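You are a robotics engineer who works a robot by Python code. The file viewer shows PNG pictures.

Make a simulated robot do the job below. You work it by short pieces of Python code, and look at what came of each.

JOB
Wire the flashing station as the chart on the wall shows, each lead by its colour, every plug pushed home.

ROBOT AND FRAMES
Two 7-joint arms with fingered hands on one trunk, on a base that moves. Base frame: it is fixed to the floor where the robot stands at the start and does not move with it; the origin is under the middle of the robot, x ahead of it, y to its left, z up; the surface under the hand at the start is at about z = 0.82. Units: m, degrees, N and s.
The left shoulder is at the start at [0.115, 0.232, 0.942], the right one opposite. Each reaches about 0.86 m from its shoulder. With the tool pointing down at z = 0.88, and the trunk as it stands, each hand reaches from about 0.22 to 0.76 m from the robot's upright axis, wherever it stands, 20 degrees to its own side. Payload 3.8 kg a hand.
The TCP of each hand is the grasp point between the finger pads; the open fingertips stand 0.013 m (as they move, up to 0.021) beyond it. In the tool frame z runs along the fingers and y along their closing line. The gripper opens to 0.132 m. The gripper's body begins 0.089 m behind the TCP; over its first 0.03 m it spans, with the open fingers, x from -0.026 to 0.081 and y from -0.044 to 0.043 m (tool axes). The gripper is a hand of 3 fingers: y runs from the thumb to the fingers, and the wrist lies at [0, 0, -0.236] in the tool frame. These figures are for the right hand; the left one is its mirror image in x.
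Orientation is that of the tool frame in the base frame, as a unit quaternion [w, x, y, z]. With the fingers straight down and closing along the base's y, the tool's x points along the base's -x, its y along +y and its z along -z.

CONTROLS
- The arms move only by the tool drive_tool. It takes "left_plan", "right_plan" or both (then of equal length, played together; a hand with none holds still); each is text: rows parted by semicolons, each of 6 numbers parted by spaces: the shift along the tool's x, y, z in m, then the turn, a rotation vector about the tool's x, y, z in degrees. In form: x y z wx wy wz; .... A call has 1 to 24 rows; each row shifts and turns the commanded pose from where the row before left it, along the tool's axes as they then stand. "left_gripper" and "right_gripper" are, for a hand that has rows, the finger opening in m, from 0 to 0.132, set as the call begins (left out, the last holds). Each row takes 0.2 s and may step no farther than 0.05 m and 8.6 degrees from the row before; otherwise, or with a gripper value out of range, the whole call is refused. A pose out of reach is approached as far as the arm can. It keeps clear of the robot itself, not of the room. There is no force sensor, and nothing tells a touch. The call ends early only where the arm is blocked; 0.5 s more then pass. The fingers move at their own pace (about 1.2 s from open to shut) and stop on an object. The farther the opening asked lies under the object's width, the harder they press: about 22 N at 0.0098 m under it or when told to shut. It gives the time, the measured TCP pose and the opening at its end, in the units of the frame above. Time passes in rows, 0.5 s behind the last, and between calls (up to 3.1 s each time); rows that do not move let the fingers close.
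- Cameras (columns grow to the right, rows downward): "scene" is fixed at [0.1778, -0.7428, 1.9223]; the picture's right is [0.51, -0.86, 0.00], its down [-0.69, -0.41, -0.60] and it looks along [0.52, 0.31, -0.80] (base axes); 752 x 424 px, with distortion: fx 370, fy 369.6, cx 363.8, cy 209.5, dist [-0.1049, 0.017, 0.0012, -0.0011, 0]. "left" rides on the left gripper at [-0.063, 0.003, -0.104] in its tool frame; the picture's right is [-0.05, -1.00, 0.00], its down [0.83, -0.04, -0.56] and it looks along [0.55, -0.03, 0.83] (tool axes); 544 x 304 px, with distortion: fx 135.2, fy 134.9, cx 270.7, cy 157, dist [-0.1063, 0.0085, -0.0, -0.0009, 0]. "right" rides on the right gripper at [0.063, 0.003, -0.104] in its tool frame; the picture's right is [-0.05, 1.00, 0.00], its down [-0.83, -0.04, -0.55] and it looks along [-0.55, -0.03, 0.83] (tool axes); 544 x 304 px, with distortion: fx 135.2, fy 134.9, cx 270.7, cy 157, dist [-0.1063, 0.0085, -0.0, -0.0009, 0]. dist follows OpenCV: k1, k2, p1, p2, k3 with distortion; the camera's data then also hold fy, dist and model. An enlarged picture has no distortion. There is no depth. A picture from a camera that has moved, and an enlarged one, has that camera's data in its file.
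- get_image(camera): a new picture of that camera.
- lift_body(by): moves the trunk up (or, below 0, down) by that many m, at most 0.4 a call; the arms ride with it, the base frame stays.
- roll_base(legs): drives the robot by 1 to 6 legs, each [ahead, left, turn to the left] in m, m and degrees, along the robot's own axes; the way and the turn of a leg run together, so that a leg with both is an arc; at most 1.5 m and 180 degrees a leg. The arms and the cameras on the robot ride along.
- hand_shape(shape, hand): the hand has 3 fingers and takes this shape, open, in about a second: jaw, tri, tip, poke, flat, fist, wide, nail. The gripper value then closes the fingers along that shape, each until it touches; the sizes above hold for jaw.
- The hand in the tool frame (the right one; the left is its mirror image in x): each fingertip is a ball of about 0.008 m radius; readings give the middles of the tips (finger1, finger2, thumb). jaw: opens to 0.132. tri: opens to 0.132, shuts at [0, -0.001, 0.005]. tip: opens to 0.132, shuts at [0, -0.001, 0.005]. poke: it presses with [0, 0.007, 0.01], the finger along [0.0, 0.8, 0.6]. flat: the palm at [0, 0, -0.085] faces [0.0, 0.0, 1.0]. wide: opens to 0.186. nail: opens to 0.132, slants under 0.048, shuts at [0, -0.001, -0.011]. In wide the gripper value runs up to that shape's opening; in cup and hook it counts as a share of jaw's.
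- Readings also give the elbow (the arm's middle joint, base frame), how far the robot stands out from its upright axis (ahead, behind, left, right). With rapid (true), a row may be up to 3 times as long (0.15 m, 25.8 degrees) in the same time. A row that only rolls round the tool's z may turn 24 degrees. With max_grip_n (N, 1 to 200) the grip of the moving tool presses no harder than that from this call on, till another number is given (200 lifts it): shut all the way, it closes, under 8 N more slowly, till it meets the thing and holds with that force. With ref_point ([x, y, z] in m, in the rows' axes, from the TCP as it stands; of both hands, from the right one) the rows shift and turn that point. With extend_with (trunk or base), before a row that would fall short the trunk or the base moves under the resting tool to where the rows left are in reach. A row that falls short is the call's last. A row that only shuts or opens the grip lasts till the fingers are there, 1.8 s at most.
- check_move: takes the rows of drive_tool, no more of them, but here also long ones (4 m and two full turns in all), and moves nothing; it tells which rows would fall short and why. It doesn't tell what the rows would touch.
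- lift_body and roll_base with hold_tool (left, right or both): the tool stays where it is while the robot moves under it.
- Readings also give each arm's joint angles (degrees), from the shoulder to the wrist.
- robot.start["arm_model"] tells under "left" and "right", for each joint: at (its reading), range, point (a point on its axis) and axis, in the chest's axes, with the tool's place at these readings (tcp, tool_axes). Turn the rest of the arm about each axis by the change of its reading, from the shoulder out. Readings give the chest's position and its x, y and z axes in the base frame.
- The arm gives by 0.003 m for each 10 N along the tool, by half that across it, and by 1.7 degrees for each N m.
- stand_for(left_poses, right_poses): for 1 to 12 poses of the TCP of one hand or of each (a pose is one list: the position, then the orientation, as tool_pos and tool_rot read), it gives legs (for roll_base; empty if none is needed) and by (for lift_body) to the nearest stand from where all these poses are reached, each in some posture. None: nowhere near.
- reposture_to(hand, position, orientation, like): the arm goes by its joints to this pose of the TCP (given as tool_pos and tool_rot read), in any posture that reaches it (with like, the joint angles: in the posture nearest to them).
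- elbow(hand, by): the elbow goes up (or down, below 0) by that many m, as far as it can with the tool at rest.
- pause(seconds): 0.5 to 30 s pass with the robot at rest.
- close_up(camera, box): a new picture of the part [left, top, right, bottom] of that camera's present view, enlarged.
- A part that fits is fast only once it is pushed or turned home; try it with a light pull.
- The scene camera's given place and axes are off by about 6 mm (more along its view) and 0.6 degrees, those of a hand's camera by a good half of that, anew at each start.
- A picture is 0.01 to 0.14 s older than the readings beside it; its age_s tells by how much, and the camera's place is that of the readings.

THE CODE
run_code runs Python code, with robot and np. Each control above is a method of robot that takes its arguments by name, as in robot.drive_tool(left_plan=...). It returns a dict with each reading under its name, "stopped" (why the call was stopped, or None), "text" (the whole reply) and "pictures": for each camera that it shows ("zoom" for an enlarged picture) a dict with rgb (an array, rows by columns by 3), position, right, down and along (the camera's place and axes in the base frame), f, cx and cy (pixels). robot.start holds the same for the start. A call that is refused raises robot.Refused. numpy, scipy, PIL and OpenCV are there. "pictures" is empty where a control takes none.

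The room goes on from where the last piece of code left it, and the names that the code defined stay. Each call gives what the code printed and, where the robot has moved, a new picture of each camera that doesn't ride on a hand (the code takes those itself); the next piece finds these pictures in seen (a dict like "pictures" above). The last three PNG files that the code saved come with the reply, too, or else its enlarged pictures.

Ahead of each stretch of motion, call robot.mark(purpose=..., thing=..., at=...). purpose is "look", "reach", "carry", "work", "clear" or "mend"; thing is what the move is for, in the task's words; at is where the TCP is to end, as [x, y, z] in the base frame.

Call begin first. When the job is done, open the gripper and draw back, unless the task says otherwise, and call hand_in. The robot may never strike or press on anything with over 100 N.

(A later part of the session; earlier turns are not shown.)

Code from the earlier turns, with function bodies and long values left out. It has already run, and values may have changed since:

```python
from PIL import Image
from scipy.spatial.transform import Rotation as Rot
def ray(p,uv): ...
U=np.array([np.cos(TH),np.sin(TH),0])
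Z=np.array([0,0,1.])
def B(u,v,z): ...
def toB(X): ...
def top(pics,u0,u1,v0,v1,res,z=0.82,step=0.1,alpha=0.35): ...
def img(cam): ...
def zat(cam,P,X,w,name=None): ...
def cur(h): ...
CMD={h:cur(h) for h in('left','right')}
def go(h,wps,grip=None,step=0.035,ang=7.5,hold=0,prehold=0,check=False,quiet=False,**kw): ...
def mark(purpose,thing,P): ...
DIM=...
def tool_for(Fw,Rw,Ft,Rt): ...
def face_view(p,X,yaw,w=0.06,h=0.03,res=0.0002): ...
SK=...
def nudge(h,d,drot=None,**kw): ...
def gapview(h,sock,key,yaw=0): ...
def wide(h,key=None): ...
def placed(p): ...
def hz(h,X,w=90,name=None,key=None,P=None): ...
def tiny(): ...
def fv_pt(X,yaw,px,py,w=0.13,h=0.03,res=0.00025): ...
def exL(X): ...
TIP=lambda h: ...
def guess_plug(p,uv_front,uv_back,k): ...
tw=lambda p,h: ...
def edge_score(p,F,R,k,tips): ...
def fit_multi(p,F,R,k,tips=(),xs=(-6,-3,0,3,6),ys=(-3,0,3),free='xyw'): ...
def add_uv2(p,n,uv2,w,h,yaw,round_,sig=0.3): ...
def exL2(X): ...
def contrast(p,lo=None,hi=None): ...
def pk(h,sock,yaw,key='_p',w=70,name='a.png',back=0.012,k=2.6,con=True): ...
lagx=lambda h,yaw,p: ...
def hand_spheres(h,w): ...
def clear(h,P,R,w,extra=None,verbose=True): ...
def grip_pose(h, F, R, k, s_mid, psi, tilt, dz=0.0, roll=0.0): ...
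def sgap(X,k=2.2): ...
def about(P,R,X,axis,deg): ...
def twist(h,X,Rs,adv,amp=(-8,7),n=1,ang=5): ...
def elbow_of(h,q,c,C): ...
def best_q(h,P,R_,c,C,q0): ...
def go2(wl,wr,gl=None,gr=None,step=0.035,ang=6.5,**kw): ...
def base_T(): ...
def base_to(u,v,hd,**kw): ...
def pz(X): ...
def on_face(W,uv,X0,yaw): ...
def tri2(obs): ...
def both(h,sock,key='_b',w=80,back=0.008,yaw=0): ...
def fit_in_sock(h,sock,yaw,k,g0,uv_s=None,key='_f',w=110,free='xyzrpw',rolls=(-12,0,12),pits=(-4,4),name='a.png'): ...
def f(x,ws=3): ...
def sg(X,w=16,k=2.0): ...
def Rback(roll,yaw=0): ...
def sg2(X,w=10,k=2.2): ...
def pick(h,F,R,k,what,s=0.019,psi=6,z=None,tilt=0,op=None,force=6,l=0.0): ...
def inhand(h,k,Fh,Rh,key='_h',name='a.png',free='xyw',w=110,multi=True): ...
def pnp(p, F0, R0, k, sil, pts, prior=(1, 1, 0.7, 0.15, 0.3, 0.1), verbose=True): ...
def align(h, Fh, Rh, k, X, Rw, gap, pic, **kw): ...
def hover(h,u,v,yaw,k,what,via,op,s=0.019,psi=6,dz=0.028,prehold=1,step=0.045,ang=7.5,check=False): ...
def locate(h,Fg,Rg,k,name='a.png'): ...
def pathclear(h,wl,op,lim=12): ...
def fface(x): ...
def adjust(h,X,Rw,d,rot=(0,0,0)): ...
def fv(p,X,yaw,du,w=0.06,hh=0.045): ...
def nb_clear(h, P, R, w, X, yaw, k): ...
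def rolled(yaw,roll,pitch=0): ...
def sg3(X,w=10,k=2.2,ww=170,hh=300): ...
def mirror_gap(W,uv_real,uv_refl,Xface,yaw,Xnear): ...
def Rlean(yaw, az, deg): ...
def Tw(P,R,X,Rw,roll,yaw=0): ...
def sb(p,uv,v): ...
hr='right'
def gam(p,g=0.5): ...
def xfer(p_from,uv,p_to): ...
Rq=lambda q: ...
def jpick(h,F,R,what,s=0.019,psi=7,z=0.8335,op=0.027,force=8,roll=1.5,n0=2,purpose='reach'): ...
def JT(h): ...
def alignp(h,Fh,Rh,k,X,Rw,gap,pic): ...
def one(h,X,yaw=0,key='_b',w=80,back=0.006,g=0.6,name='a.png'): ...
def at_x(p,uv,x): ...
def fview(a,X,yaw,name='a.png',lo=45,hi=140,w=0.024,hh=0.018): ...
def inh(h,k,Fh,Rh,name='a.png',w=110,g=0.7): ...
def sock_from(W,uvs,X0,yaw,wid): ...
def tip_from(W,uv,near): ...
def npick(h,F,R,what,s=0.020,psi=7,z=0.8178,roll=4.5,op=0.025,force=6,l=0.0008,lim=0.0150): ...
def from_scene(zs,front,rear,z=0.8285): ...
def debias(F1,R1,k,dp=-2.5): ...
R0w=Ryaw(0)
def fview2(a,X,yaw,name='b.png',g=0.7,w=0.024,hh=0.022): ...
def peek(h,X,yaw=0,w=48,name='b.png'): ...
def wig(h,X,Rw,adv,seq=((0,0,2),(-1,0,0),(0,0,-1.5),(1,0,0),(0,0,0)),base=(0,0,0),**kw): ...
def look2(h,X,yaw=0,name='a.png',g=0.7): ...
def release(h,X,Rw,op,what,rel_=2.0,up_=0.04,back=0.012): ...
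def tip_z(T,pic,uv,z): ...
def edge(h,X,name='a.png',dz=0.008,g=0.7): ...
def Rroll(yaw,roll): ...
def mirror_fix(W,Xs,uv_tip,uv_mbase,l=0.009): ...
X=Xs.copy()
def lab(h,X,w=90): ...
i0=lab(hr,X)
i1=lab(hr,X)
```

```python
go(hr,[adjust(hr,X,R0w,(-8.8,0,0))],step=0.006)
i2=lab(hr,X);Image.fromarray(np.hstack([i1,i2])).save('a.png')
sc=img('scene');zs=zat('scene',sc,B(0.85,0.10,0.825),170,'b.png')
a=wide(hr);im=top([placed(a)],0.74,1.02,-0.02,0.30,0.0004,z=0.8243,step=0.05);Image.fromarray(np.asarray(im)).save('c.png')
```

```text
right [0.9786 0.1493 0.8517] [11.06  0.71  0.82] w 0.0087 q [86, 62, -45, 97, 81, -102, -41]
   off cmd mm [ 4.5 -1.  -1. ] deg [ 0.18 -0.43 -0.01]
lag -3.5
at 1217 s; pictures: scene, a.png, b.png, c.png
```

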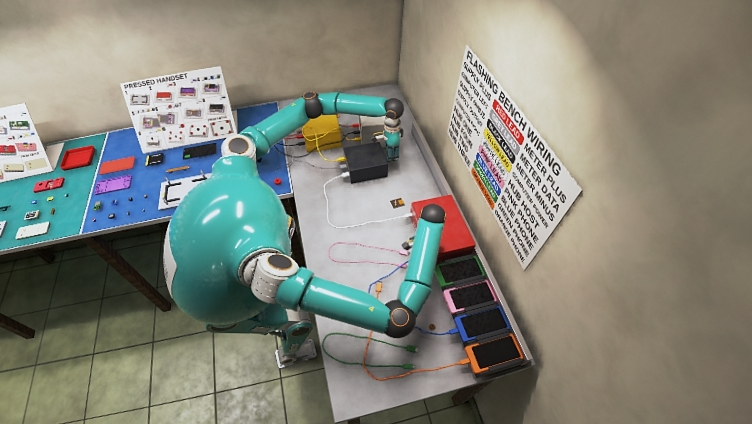

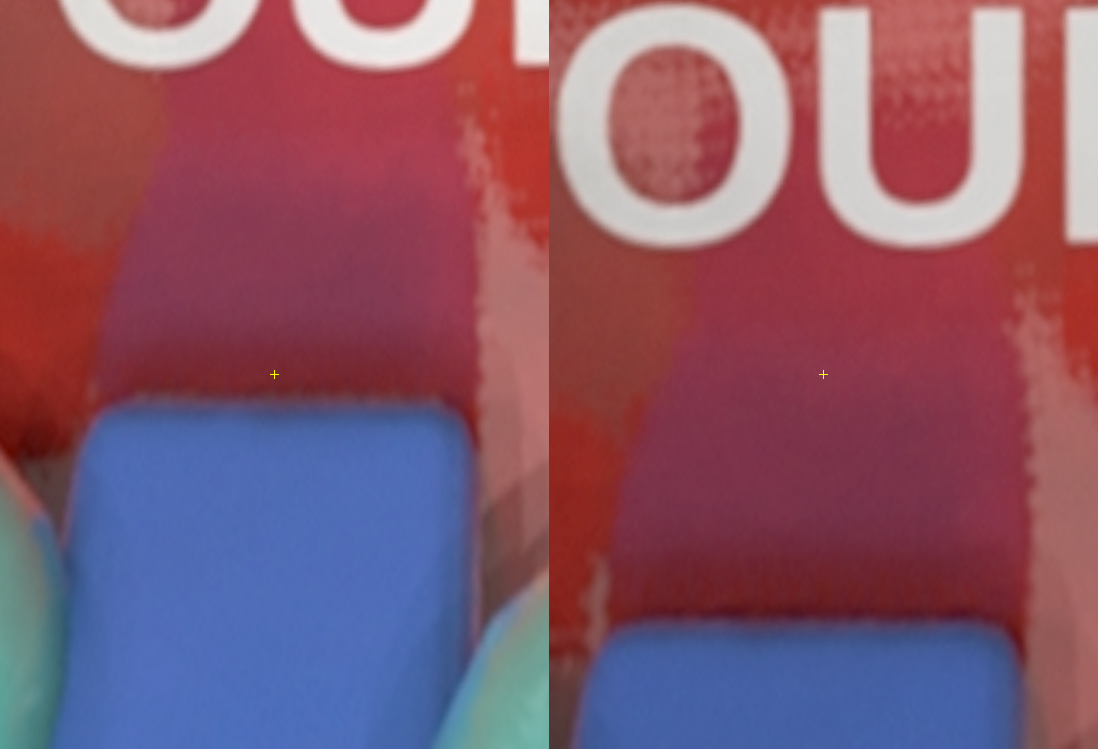

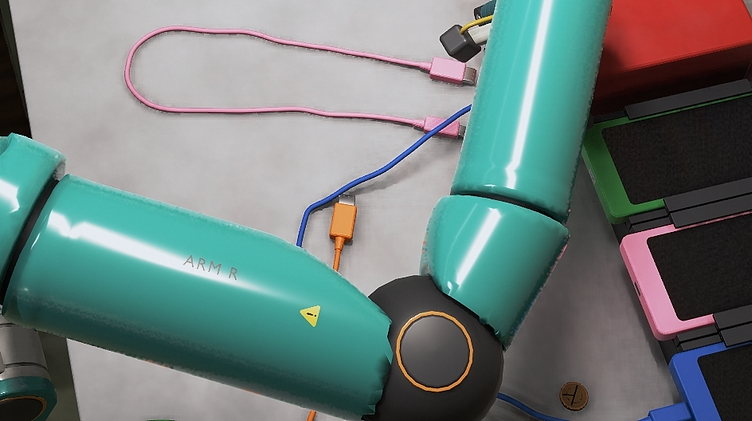

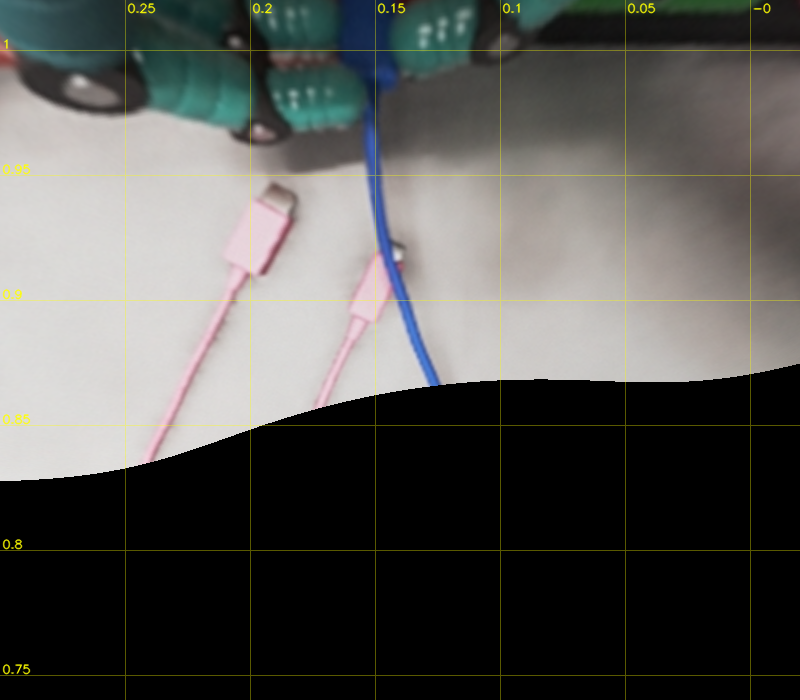

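```python
Pc=B(0.848,0.176,0.8178);Rp=Rroll(-21,2)
P0,R0=adjust(hr,X,R0w,(3.0,0,0))
wl=[(P0+0.015*Z-0.002*U,R0),(P0+0.035*Z-0.02*U,R0),(B(0.88,0.17,0.88),Rroll(-14,2)),(Pc+0.024*Z,Rp)]
pathclear(hr,wl,0.024,lim=3);go(hr,wl+[(Pc,Rp),(B(0.788,0.199,0.822),Rp)],check=True)
wl0=release(hr,X,R0w,0.024,'blue lead, big plug',rel_=3.0)
mark('reach','pink lead (its cord, to draw the small plug out from under the blue cord)',Pc)
go(hr,wl[:1],step=0.035,quiet=True)
go(hr,wl[1:],step=0.035,grip=0.016)
a=hz(hr,Pc+0.02*U,260,None,'_g');W=placed(a)
im=top([W],0.79,0.96,0.08,0.26,0.0002,z=0.8223,step=0.02);Image.fromarray(np.asarray(im)).save('a.png')
```

```text
11 every row is in reach
right fingertips at the last pose, as now bent (base frame): [[0.697, -0.409, 0.833], [0.709, -0.43, 0.831], [0.679, -0.43, 0.832]]
right [0.848  0.1748 0.8404] [-20.83   0.31   2.25] w 0.0154 q [82, 68, -49, 126, 85, -96, 15]
   off cmd mm [ 0.  -1.2 -1.4] deg [ 0.13 -0.38  0.16]
at 1225 s; pictures: scene, a.png
```

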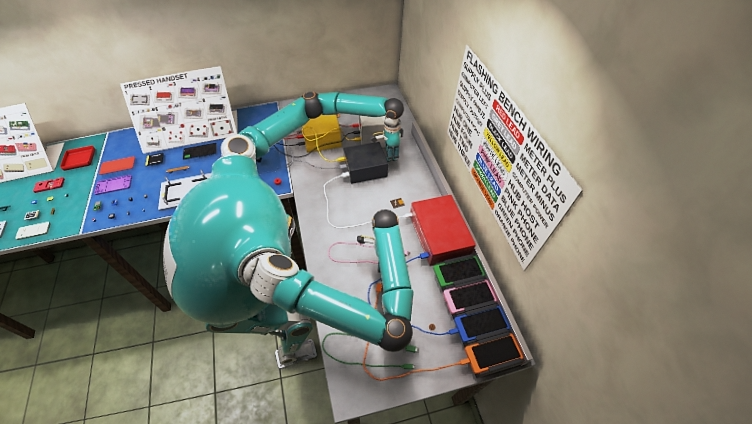

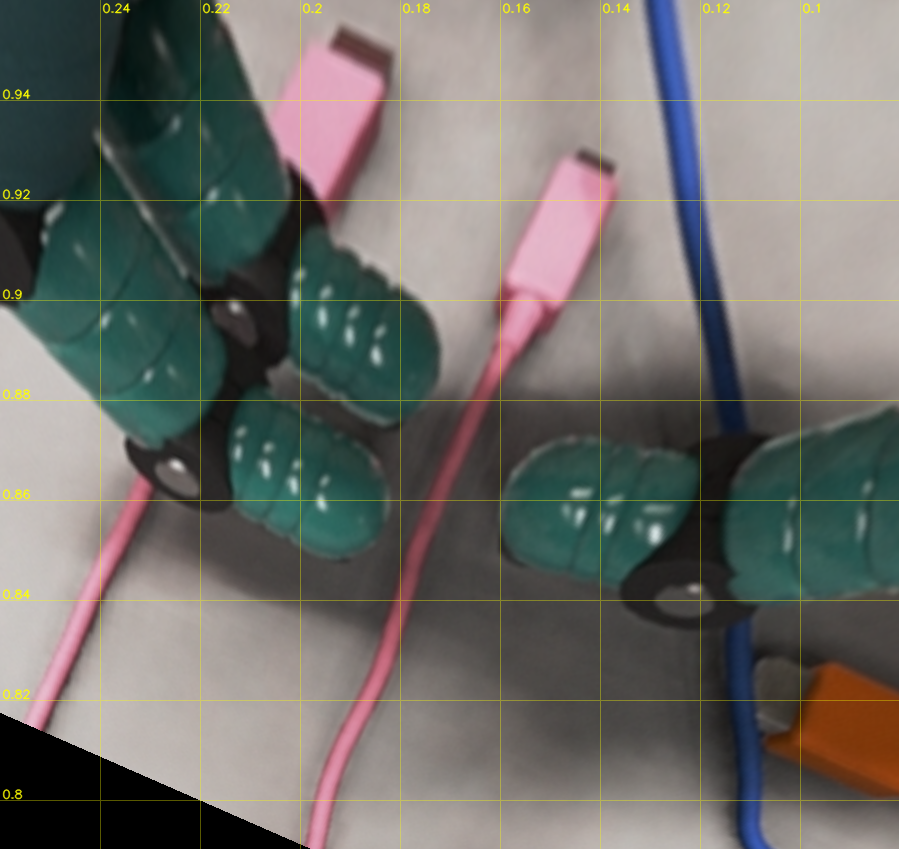

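```python
Pc=B(0.848,0.1778,0.8182)
go(hr,[(Pc+0.008*Z,Rp),(Pc,Rp)],step=0.02,quiet=True)
go(hr,[],grip=0.0,hold=1,max_grip_n=10)
Pd=B(0.790,0.199,0.822)
mark('work','pink lead (draw the small plug back by its cord)',Pd)
go(hr,[(Pc+0.003*Z-0.004*U,Rp),(Pd,Rroll(-18,2))],step=0.02)
a=hz(hr,B(0.84,0.18,0.825),260,None,'_g');W=placed(a)
im=top([W],0.76,0.93,0.09,0.27,0.0002,z=0.8263,step=0.02);Image.fromarray(np.asarray(im)).save('a.png')
```

```text
right [0.8476 0.1785 0.8174] [-20.73   0.05   2.23] w 0.0003 q [80, 67, -50, 126, 82, -95, 15]
   off cmd mm [-0.4  0.7 -0.8] deg [ 0.19 -0.13  0.26]
right [0.7902 0.1972 0.8194] [-17.75  -0.05   2.26] w 0.0003 q [82, 64, -52, 136, 82, -96, 24]
   off cmd mm [ 0.2 -1.8 -2.6] deg [ 0.26 -0.04  0.26]
at 1233 s; pictures: scene, a.png
```

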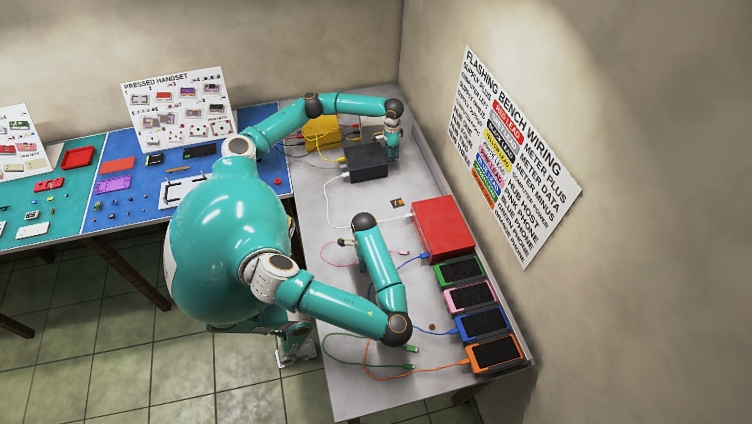

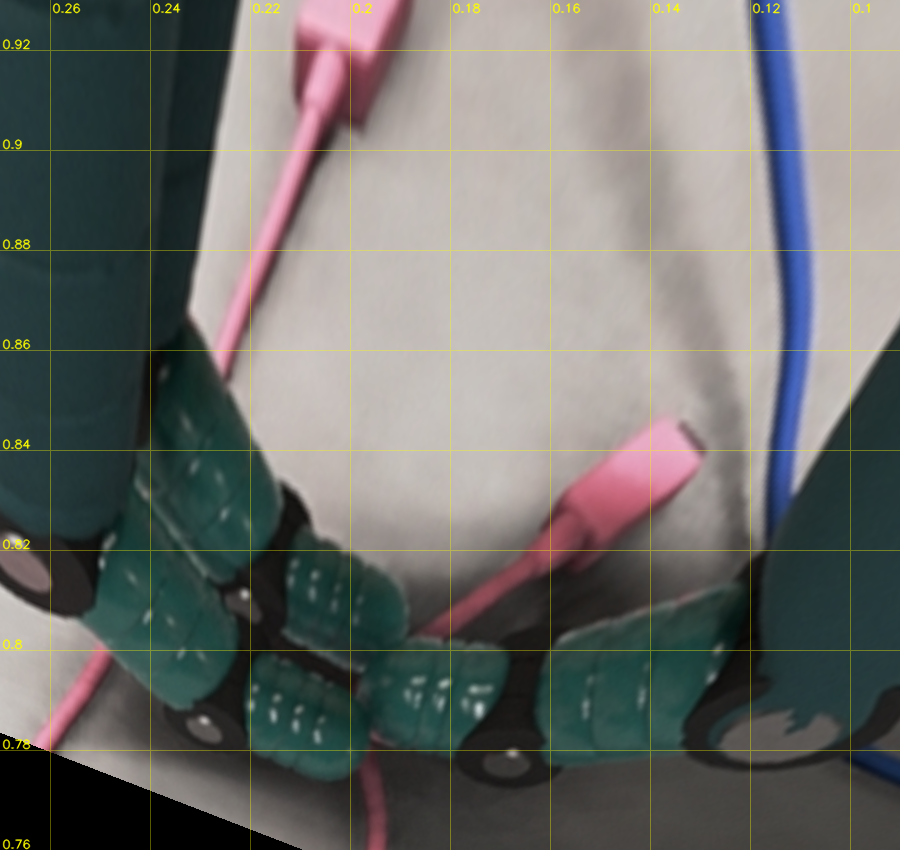

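```python
Pd=B(0.790,0.204,0.8205);Rd=Rroll(4,2)
go(hr,[(Pd,Rd)],ang=6,quiet=True)
mark('clear','pink lead (its cord)',Pd+0.02*Z)
go(hr,[(Pd+0.001*Z,Rd)],grip=0.021,hold=1)
a=hz(hr,B(0.84,0.18,0.825),260,None,'_g');W=placed(a)
im=top([W],0.76,0.93,0.09,0.27,0.0002,z=0.8273,step=0.02);Image.fromarray(np.asarray(im)).save('a.png')
```

```text
right [0.7908 0.2008 0.8197] [4.4  0.39 2.23] w 0.0181 q [83, 63, -53, 135, 83, -96, 2]
   off cmd mm [ 0.8 -3.2 -1.8] deg [ 0.25 -0.37  0.38]
at 1238 s; pictures: scene, a.png
```

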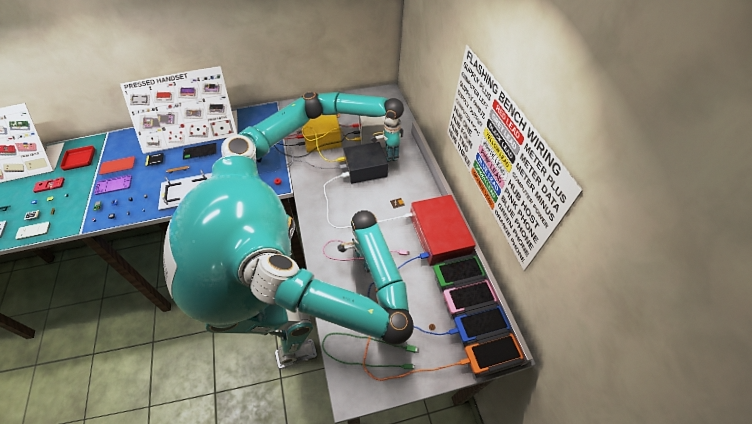

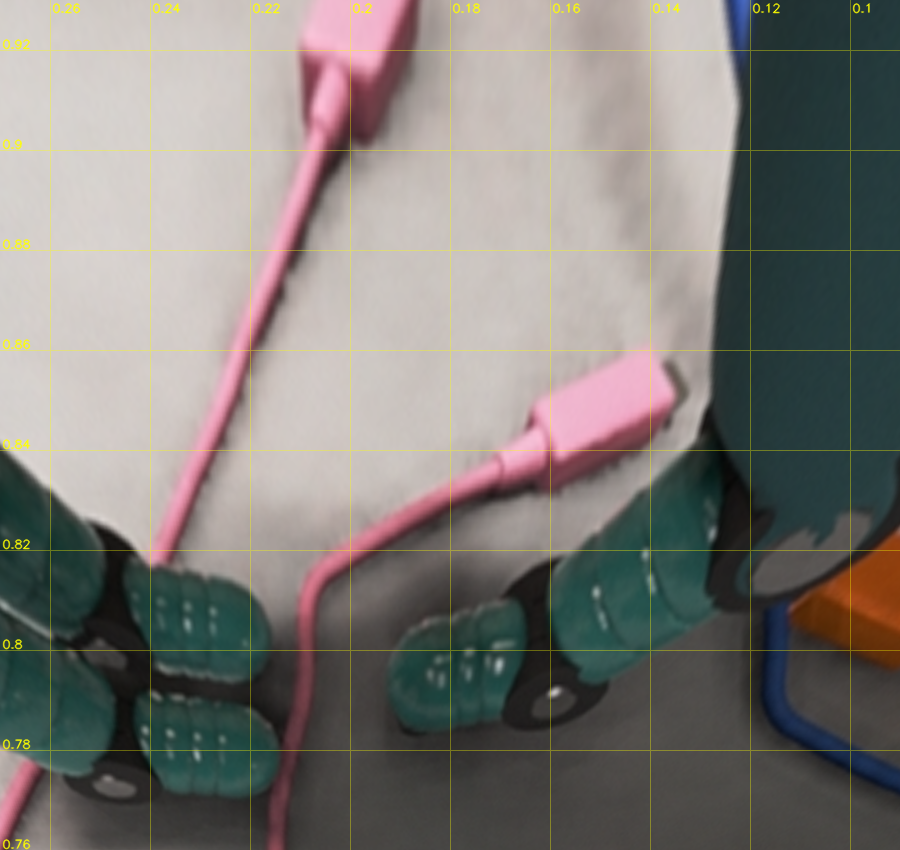

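```python
F,R=hover(hr,0.8475,0.150,-64,'C','pink lead, small plug',[(Pd+0.014*Z,Rd),(B(0.81,0.185,0.85),Rroll(-25,1))],0.021,s=0.0195,psi=6.5,prehold=0)
```

```text
right [0.8459 0.1548 0.8439] [-57.41   0.12   0.34] w 0.0204 q [82, 71, -48, 127, 87, -98, 50]
   off cmd mm [ 1.2 -0.9 -2.6] deg [ 0.08 -0.35  0.09]
score 4.91 fit {'x': np.float64(-0.01), 'y': np.float64(-0.0), 'w': np.float64(-0.01)} n 80 rms 0.53
[0.8546 0.1373 0.8245] -63.7
at 1243 s; pictures: scene, a.png
```

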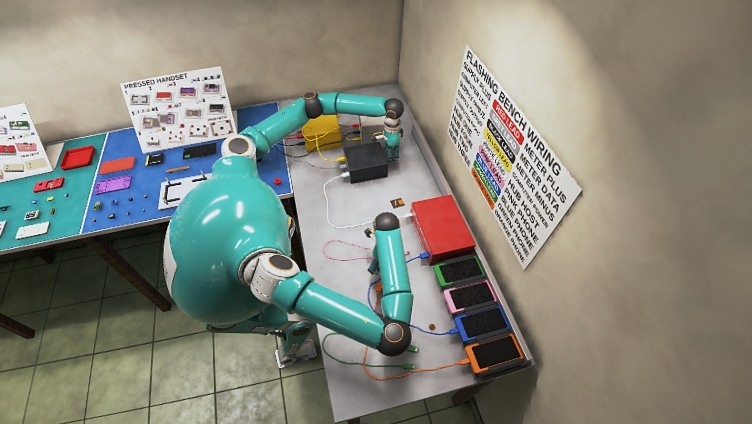

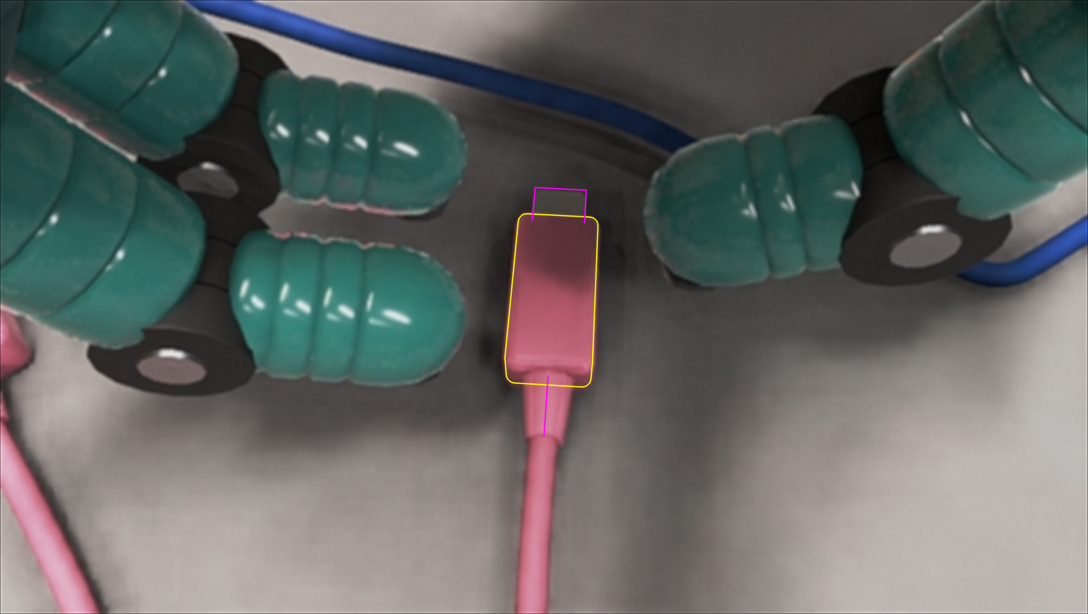

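```python
w=npick(hr,F,R,'pink lead, small plug',s=0.0206,psi=6.5,z=0.8180,roll=3.0,op=0.021,force=6)
Pm,Rm_=cur(hr);Fh0=Rm_.T@(F-Pm);Rh0=Rm_.T@R
F1,R1=inhand(hr,'C',Fh0,Rh0)
```

```text
{}
right [0.8459 0.1537 0.8169] [-56.92   0.22   3.2 ] w 0.0212 q [78, 71, -49, 129, 81, -94, 50]
   off cmd mm [-0.1 -2.3 -1.1] deg [ 0.22 -0.12  0.29]
0.0085 [[11.5, 9.7, -11.7], [-11.9, 11.7, -10.9], [-0.5, -14.5, -13.4]]
score 4.88 fit {'x': np.float64(0.14), 'y': np.float64(0.01), 'w': np.float64(0.16)} n 48 rms 0.49
in hand [-19.9  -3.4  -7.8] rpw [-3.2 -0.  -8.3] [[11.5, 9.7, -11.7], [-11.9, 11.7, -10.9], [-0.5, -14.5, -13.4]]
at 1247 s; pictures: scene, a.png
```

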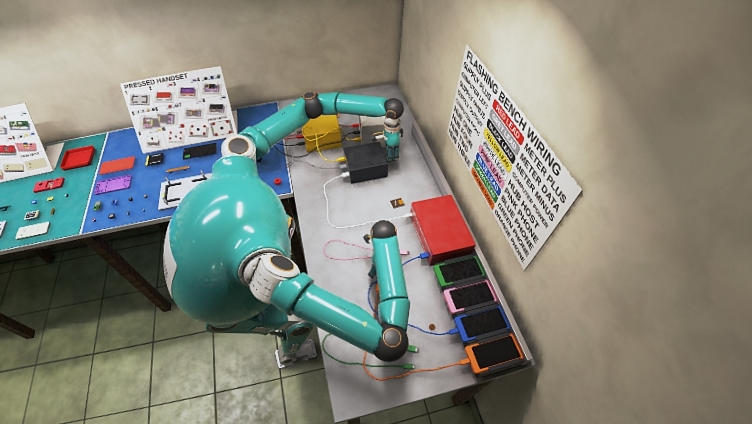

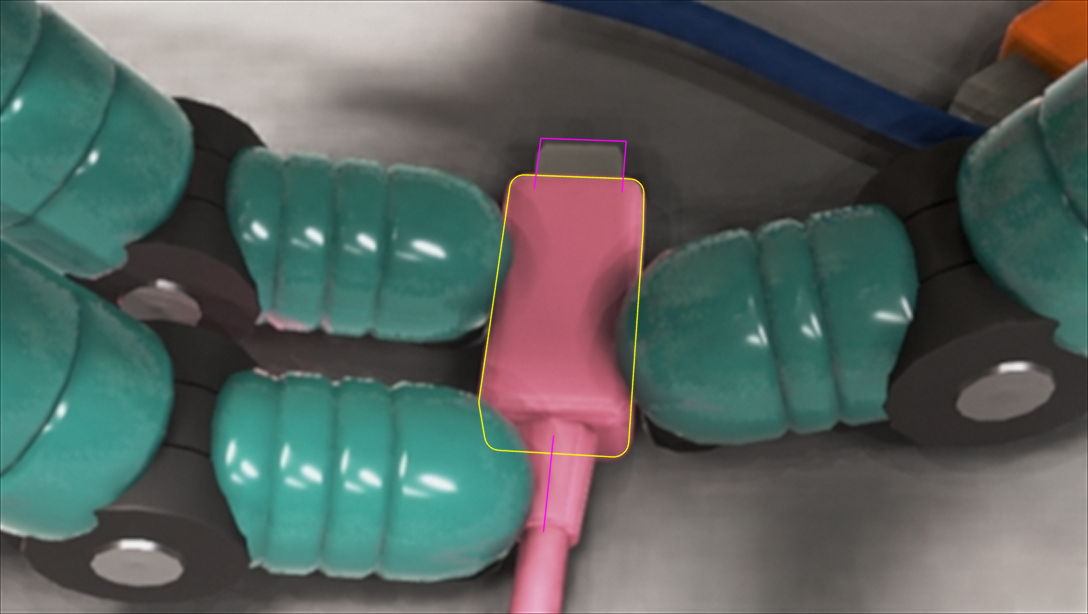

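```python
X=SK['pk'].copy()
Pt,Rt=tool_for(X-(0.0065+0.009)*U+0.0015*Z,R0w,F1,R1)
P0,R0=CMD[hr]
wl=[(P0+0.008*Z,R0),(P0+0.016*Z,R0),(P0+0.04*Z+0.003*U,R0),(B(0.89,0.115,0.887),Rroll(-38,3)),(B(0.935,0.03,0.878),Rroll(-8,3)),(Pt-0.006*U+0.006*Z,Rt),(Pt,Rt)]
pathclear(hr,wl,0.0085,lim=8);print(toB(Pt))
mark('carry','pink lead, small plug to the pink phone',Pt)
go(hr,wl,step=0.035,ang=6.5)
F1,R1=inhand(hr,'C',F1,R1,name=None)
a=hz(hr,X-0.014*U,120,'a.png','_z');W=placed(a)
```

```text
[ 0.96086986 -0.02290742  0.85295639]
right [ 0.9608 -0.0239  0.8521] [8.54 0.54 3.44] w 0.0077 q [71, 88, -40, 99, 94, -89, -60]
   off cmd mm [-0.1 -1.  -0.9] deg [ 0.28 -0.28  0.23]
score 4.85 fit {'x': np.float64(0.01), 'y': np.float64(0.01), 'w': np.float64(0.01)} n 49 rms 0.5
in hand [-19.9  -3.5  -7.8] rpw [-3.2 -0.  -8.4] [[11.5, 9.7, -11.7], [-11.9, 11.7, -10.9], [-0.5, -14.5, -13.4]]
at 1254 s; pictures: scene, a.png
```

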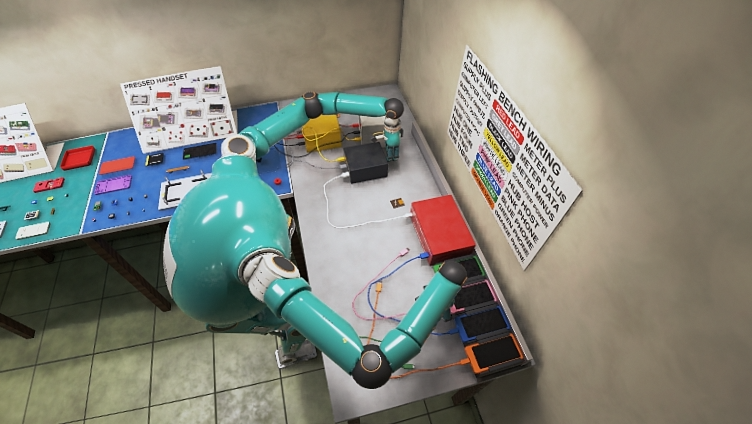

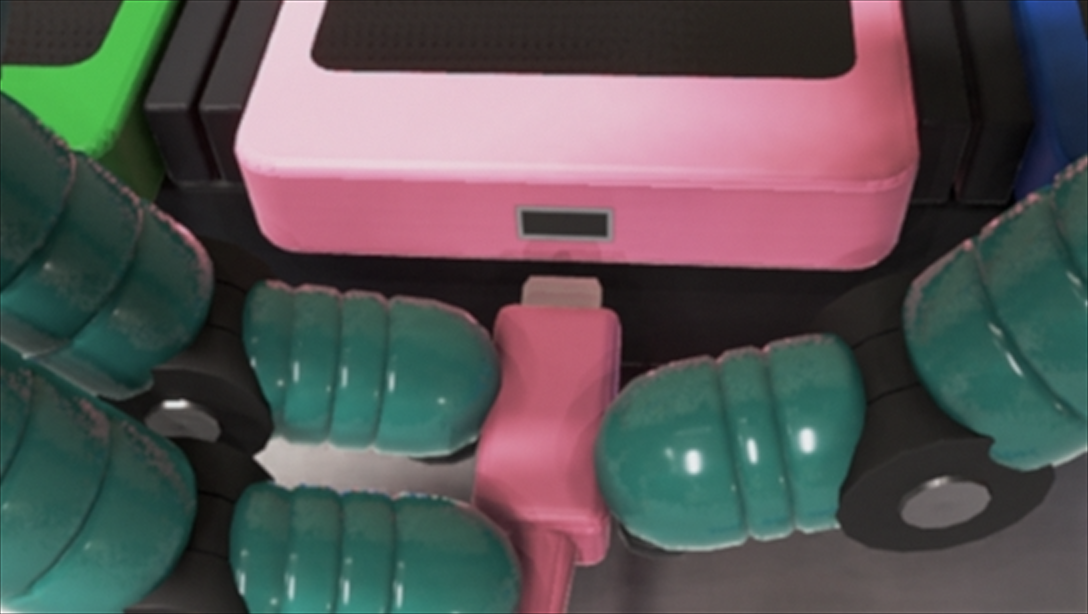

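```python
Xs=sock_from(W,[(516,205),(614,208),(518,239),(612,242)],X,0,10.8);print('sock',toB(Xs).round(4))
def tipinfo(a,F1,R1,k,Xs,uv):
    Pc_,Rc_=a['cmd'];W=placed(a);tp=np.array([DIM[k]['l'],0,0.0018 if k=='A' else 0.0009]);t0=Pc_+Rc_@(F1+R1@tp)
    t=tip_from(W,uv,t0);o,d=ray(W,np.array(uv)/2)
    print('tip top - sock',(toB(t-Xs)*1e3).round(1),'model',(toB(t0-Xs)*1e3).round(1),'ray',toB(d).round(2),'rot',Rot.from_matrix(R0w.T@Rc_@R1).as_rotvec(degrees=True).round(1))
tipinfo(a,F1,R1,'C',Xs,(562,277))
tipinfo(a,F1,R1,'C',on_face(W,np.array((565,223.5))/2,X,0),(562,277))
sc=img('scene');zs=zat('scene',sc,B(0.85,0.08,0.825),170,'b.png')
```

```text
sock [ 0.9962 -0.0233  0.8601]
tip top - sock [-8.9 -0.4  0.7] model [-8.7 -0.7  0.9] ray [ 0.69  0.07 -0.72] rot [ 0.1 -0.4  0. ]
tip top - sock [-9.3 -0.4  1.1] model [-9.1 -0.7  1.2] ray [ 0.69  0.07 -0.72] rot [ 0.1 -0.4  0. ]
at 1257 s; pictures: b.png
```

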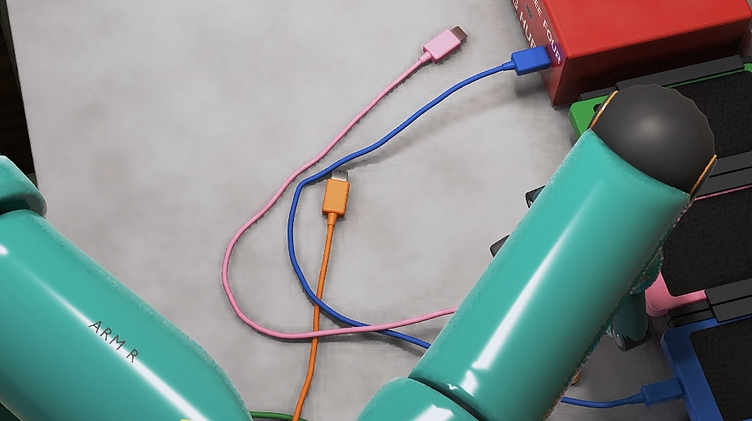

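```python
X=Xs.copy();SK['pk']=X.copy()
mark('work','pink lead, small plug into the pink phone',CMD[hr][0]+0.016*U)
go(hr,[adjust(hr,X,R0w,(7.0,0.4,0.3))])
a=peek(hr,X,0)
```

```text
right [ 0.9683 -0.0237  0.8508] [8.28 0.46 3.3 ] w 0.0077 q [71, 87, -40, 97, 93, -90, -61]
   off cmd mm [ 0.5 -1.2 -2.5] deg [ 0.13 -0.22 -0.02]
lag -0.8 [ 1.2 -1.6 -2.5] cam [-90. -10.  94.] [[11.5, 9.7, -11.7], [-11.9, 11.7, -10.9], [-0.5, -14.5, -13.4]]
at 1260 s; pictures: scene, b.png
```

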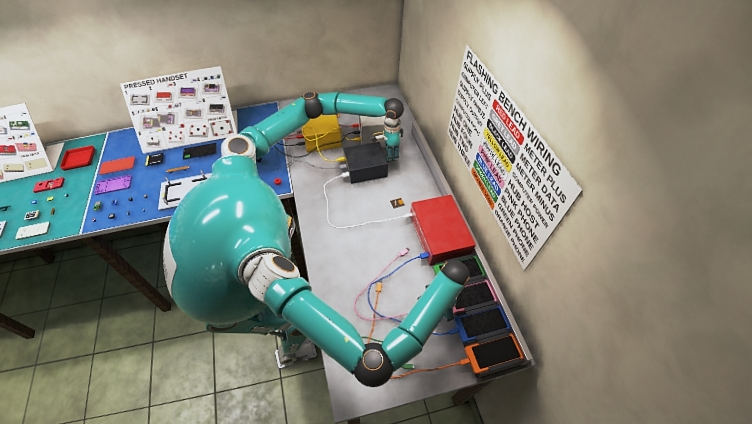

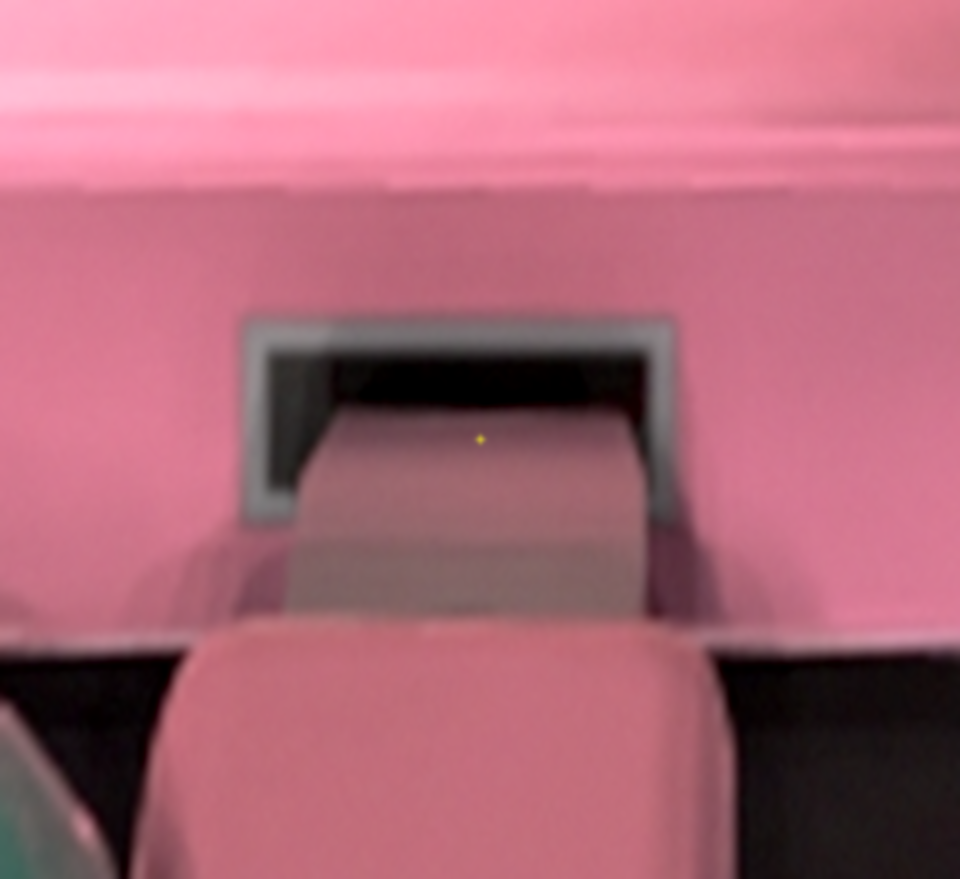

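```python
go(hr,[adjust(hr,X,R0w,(0.5,0.6,-0.3)),adjust(hr,X,R0w,(2.6,0.6,-0.3))])
a=peek(hr,X,0)
```

```text
right [ 0.9712 -0.0221  0.8517] [8.28 0.57 3.34] w 0.007 q [72, 86, -40, 96, 93, -90, -61]
   off cmd mm [ 0.7 -0.2 -1.3] deg [ 0.18 -0.32 -0.02]
lag -0.3 [-0.  -0.4 -1.9] cam [-88.  -9.  94.] [[11.5, 9.7, -11.7], [-11.9, 11.7, -10.9], [0.3, -14.0, -12.1]]
at 1264 s; pictures: scene, b.png
```

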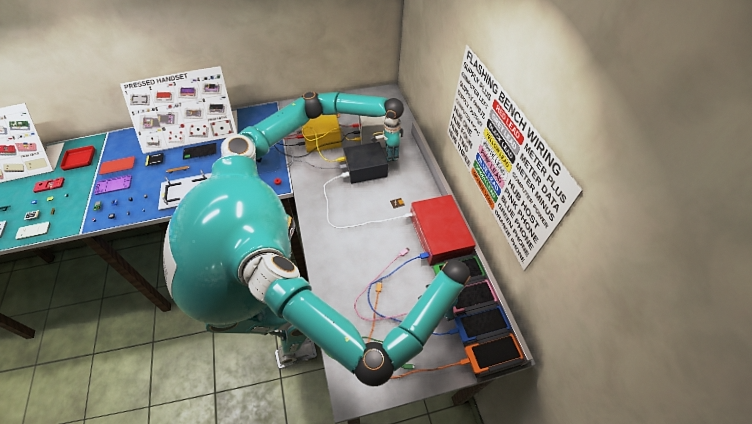

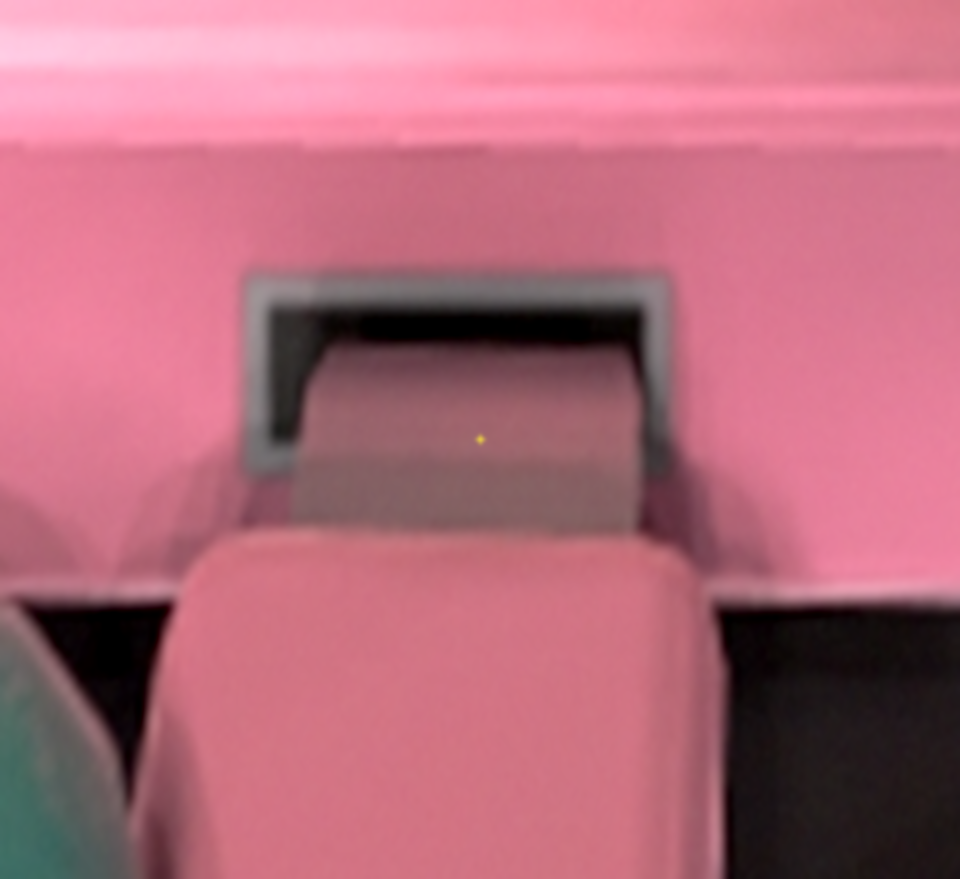

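```python
go(hr,[adjust(hr,X,R0w,(0.2,0.7,0),rot=(0,0,1.2))],quiet=True)
go(hr,[],grip=0.0,hold=1,max_grip_n=18,quiet=True)
wig(hr,X,R0w,5.5)
a=peek(hr,X+0.002*Z,0)
```

```text
right [ 0.9732 -0.023   0.8514] [9.72 0.14 3.3 ] w 0.0053 q [74, 86, -42, 95, 93, -90, -63]
   off cmd mm [-2.9 -1.3 -1.6] deg [0.08 0.1  0.24]
lag 2.3 [-1.6 -0.4 -1.9] cam [-81. -10.  92.] [[11.4, 8.2, -10.0], [-12.1, 10.1, -10.7], [0.3, -14.0, -12.1]]
at 1271 s; pictures: scene, b.png
```

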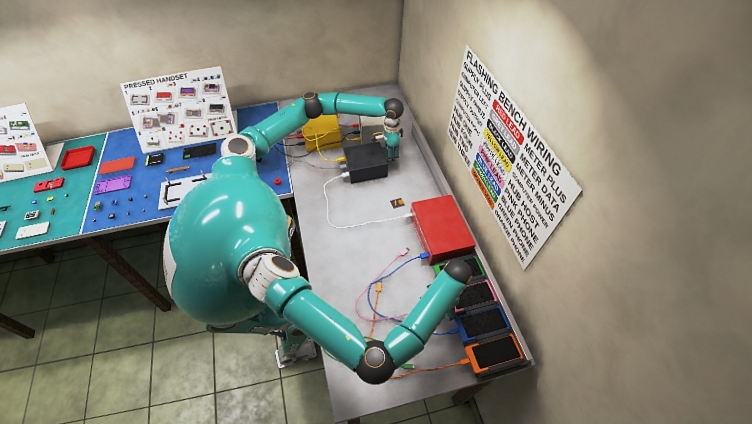

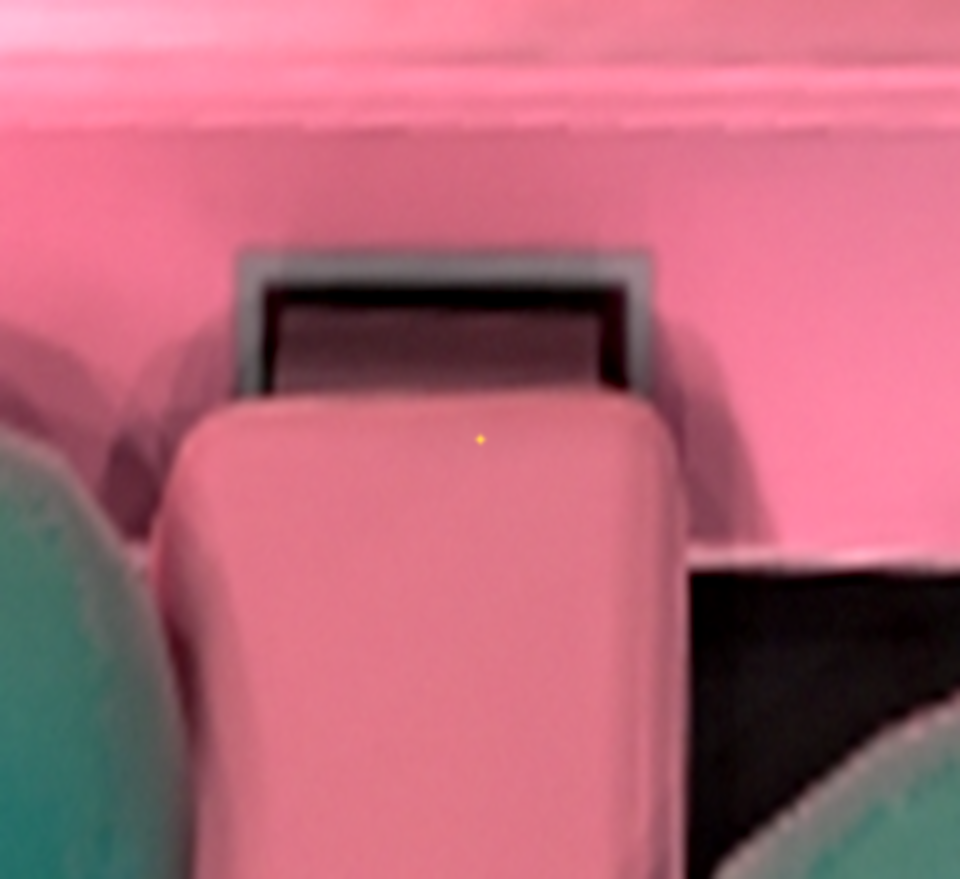

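```python
wig(hr,X,R0w,5.4,base=(0,0,-1.0))
a=edge(hr,X,dz=0.006)
```

```text
right [ 0.9785 -0.0238  0.8513] [8.64 0.29 3.48] w 0.0053 q [74, 85, -42, 94, 93, -90, -62]
   off cmd mm [-3.1 -2.4 -1.7] deg [ 0.28 -0.03  0.15]
lag 3.6 [-76.  -8.  94.] [[11.4, 8.2, -10.0], [-12.1, 10.1, -10.7], [0.3, -14.0, -12.1]]
at 1275 s; pictures: scene, a.png
```

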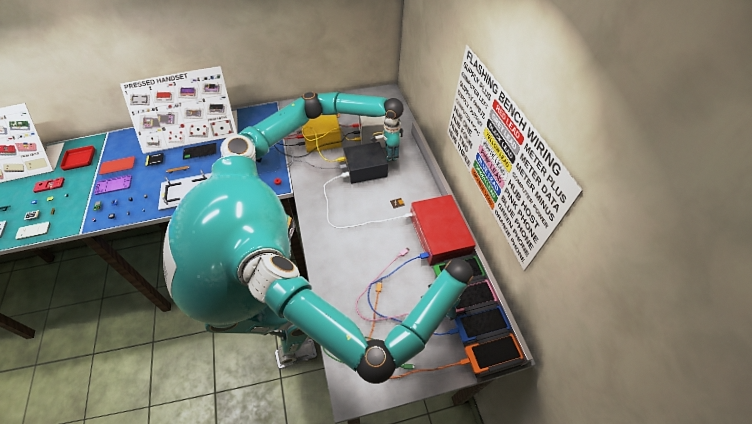

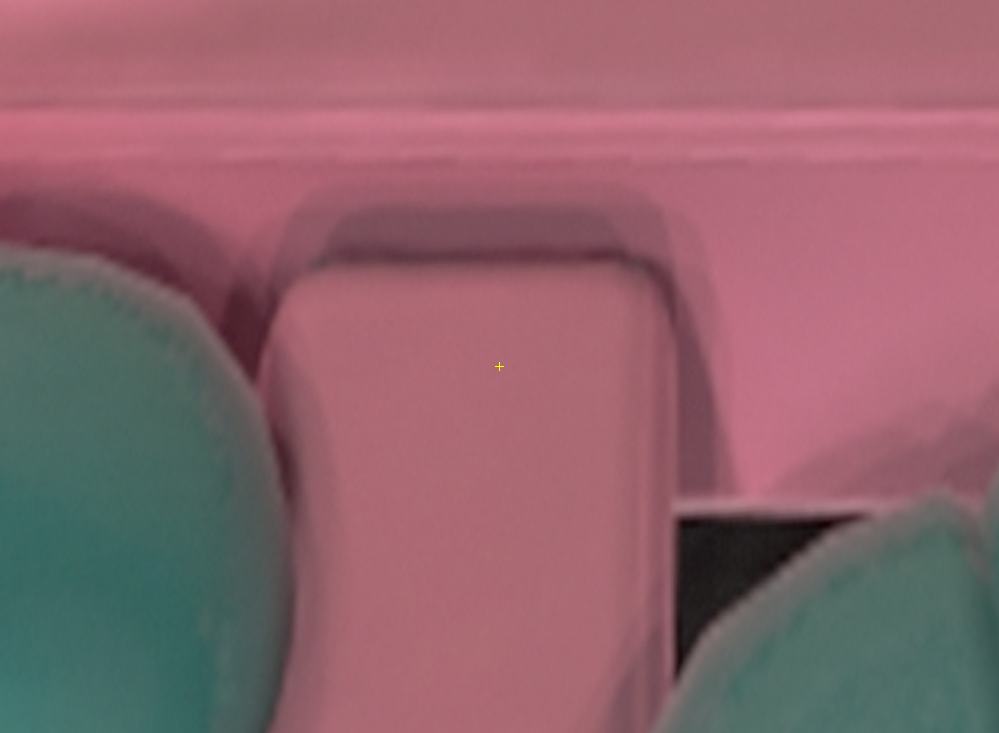

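```python
wig(hr,X,R0w,2.6)
a=edge(hr,X,dz=0.008)
```

```text
right [ 0.9788 -0.0221  0.8512] [8.89 0.15 3.19] w 0.0054 q [74, 85, -42, 94, 93, -91, -62]
   off cmd mm [-5.4 -0.7 -1.8] deg [-0.03  0.07  0.41]
lag 5.7 [-73.  -9.  94.] [[11.4, 8.2, -10.0], [-12.1, 10.1, -10.7], [0.3, -14.0, -12.1]]
at 1280 s; pictures: scene, a.png
```

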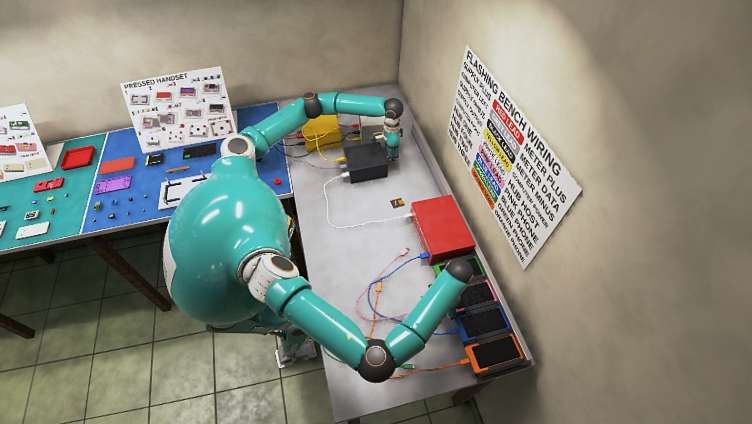

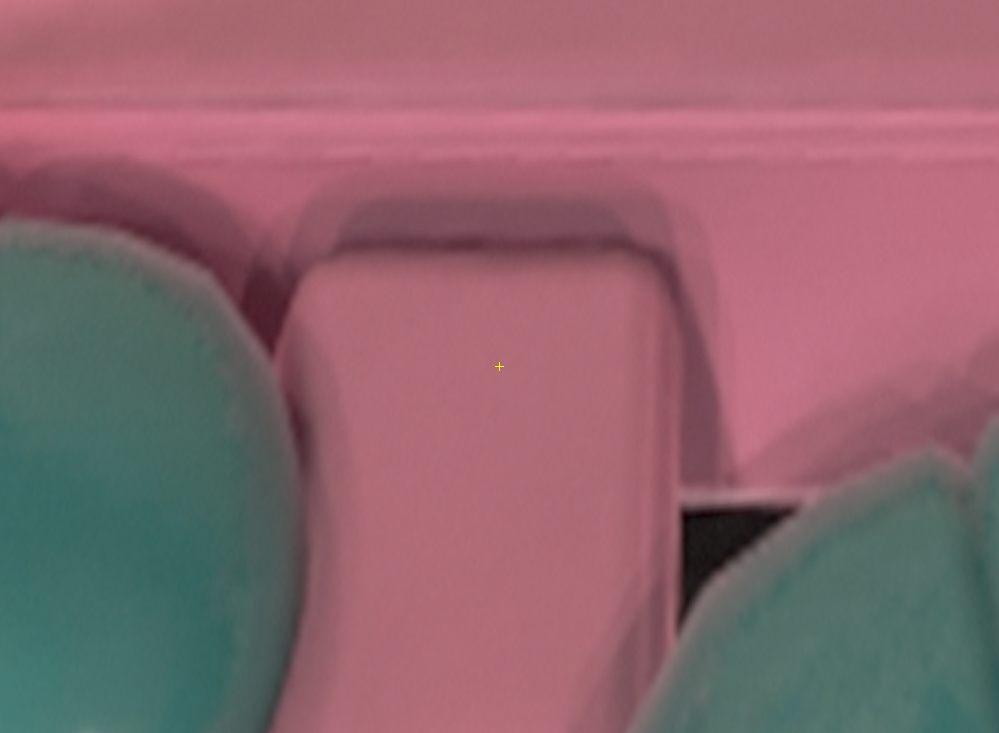

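```python
go(hr,[adjust(hr,X,R0w,(0.3,0,0.8),rot=(0,-1.5,0)),adjust(hr,X,R0w,(0.6,0,0.8),rot=(-1.5,1.2,1.5)),adjust(hr,X,R0w,(0.8,0,0.6),rot=(0,0,-1.2)),adjust(hr,X,R0w,(0.8,0,0.5))],ang=5)
a=edge(hr,X,dz=0.008)
```

```text
right [ 0.9792 -0.0218  0.8516] [ 8.52 -0.08  3.12] w 0.0054 q [74, 85, -42, 94, 92, -91, -62]
   off cmd mm [-5.8 -0.4 -1.9] deg [-0.13  0.28  0.05]
lag 6.1 [-72.  -8.  95.] [[11.4, 8.2, -10.0], [-12.1, 10.1, -10.7], [0.3, -14.0, -12.1]]
at 1285 s; pictures: scene, a.png
```

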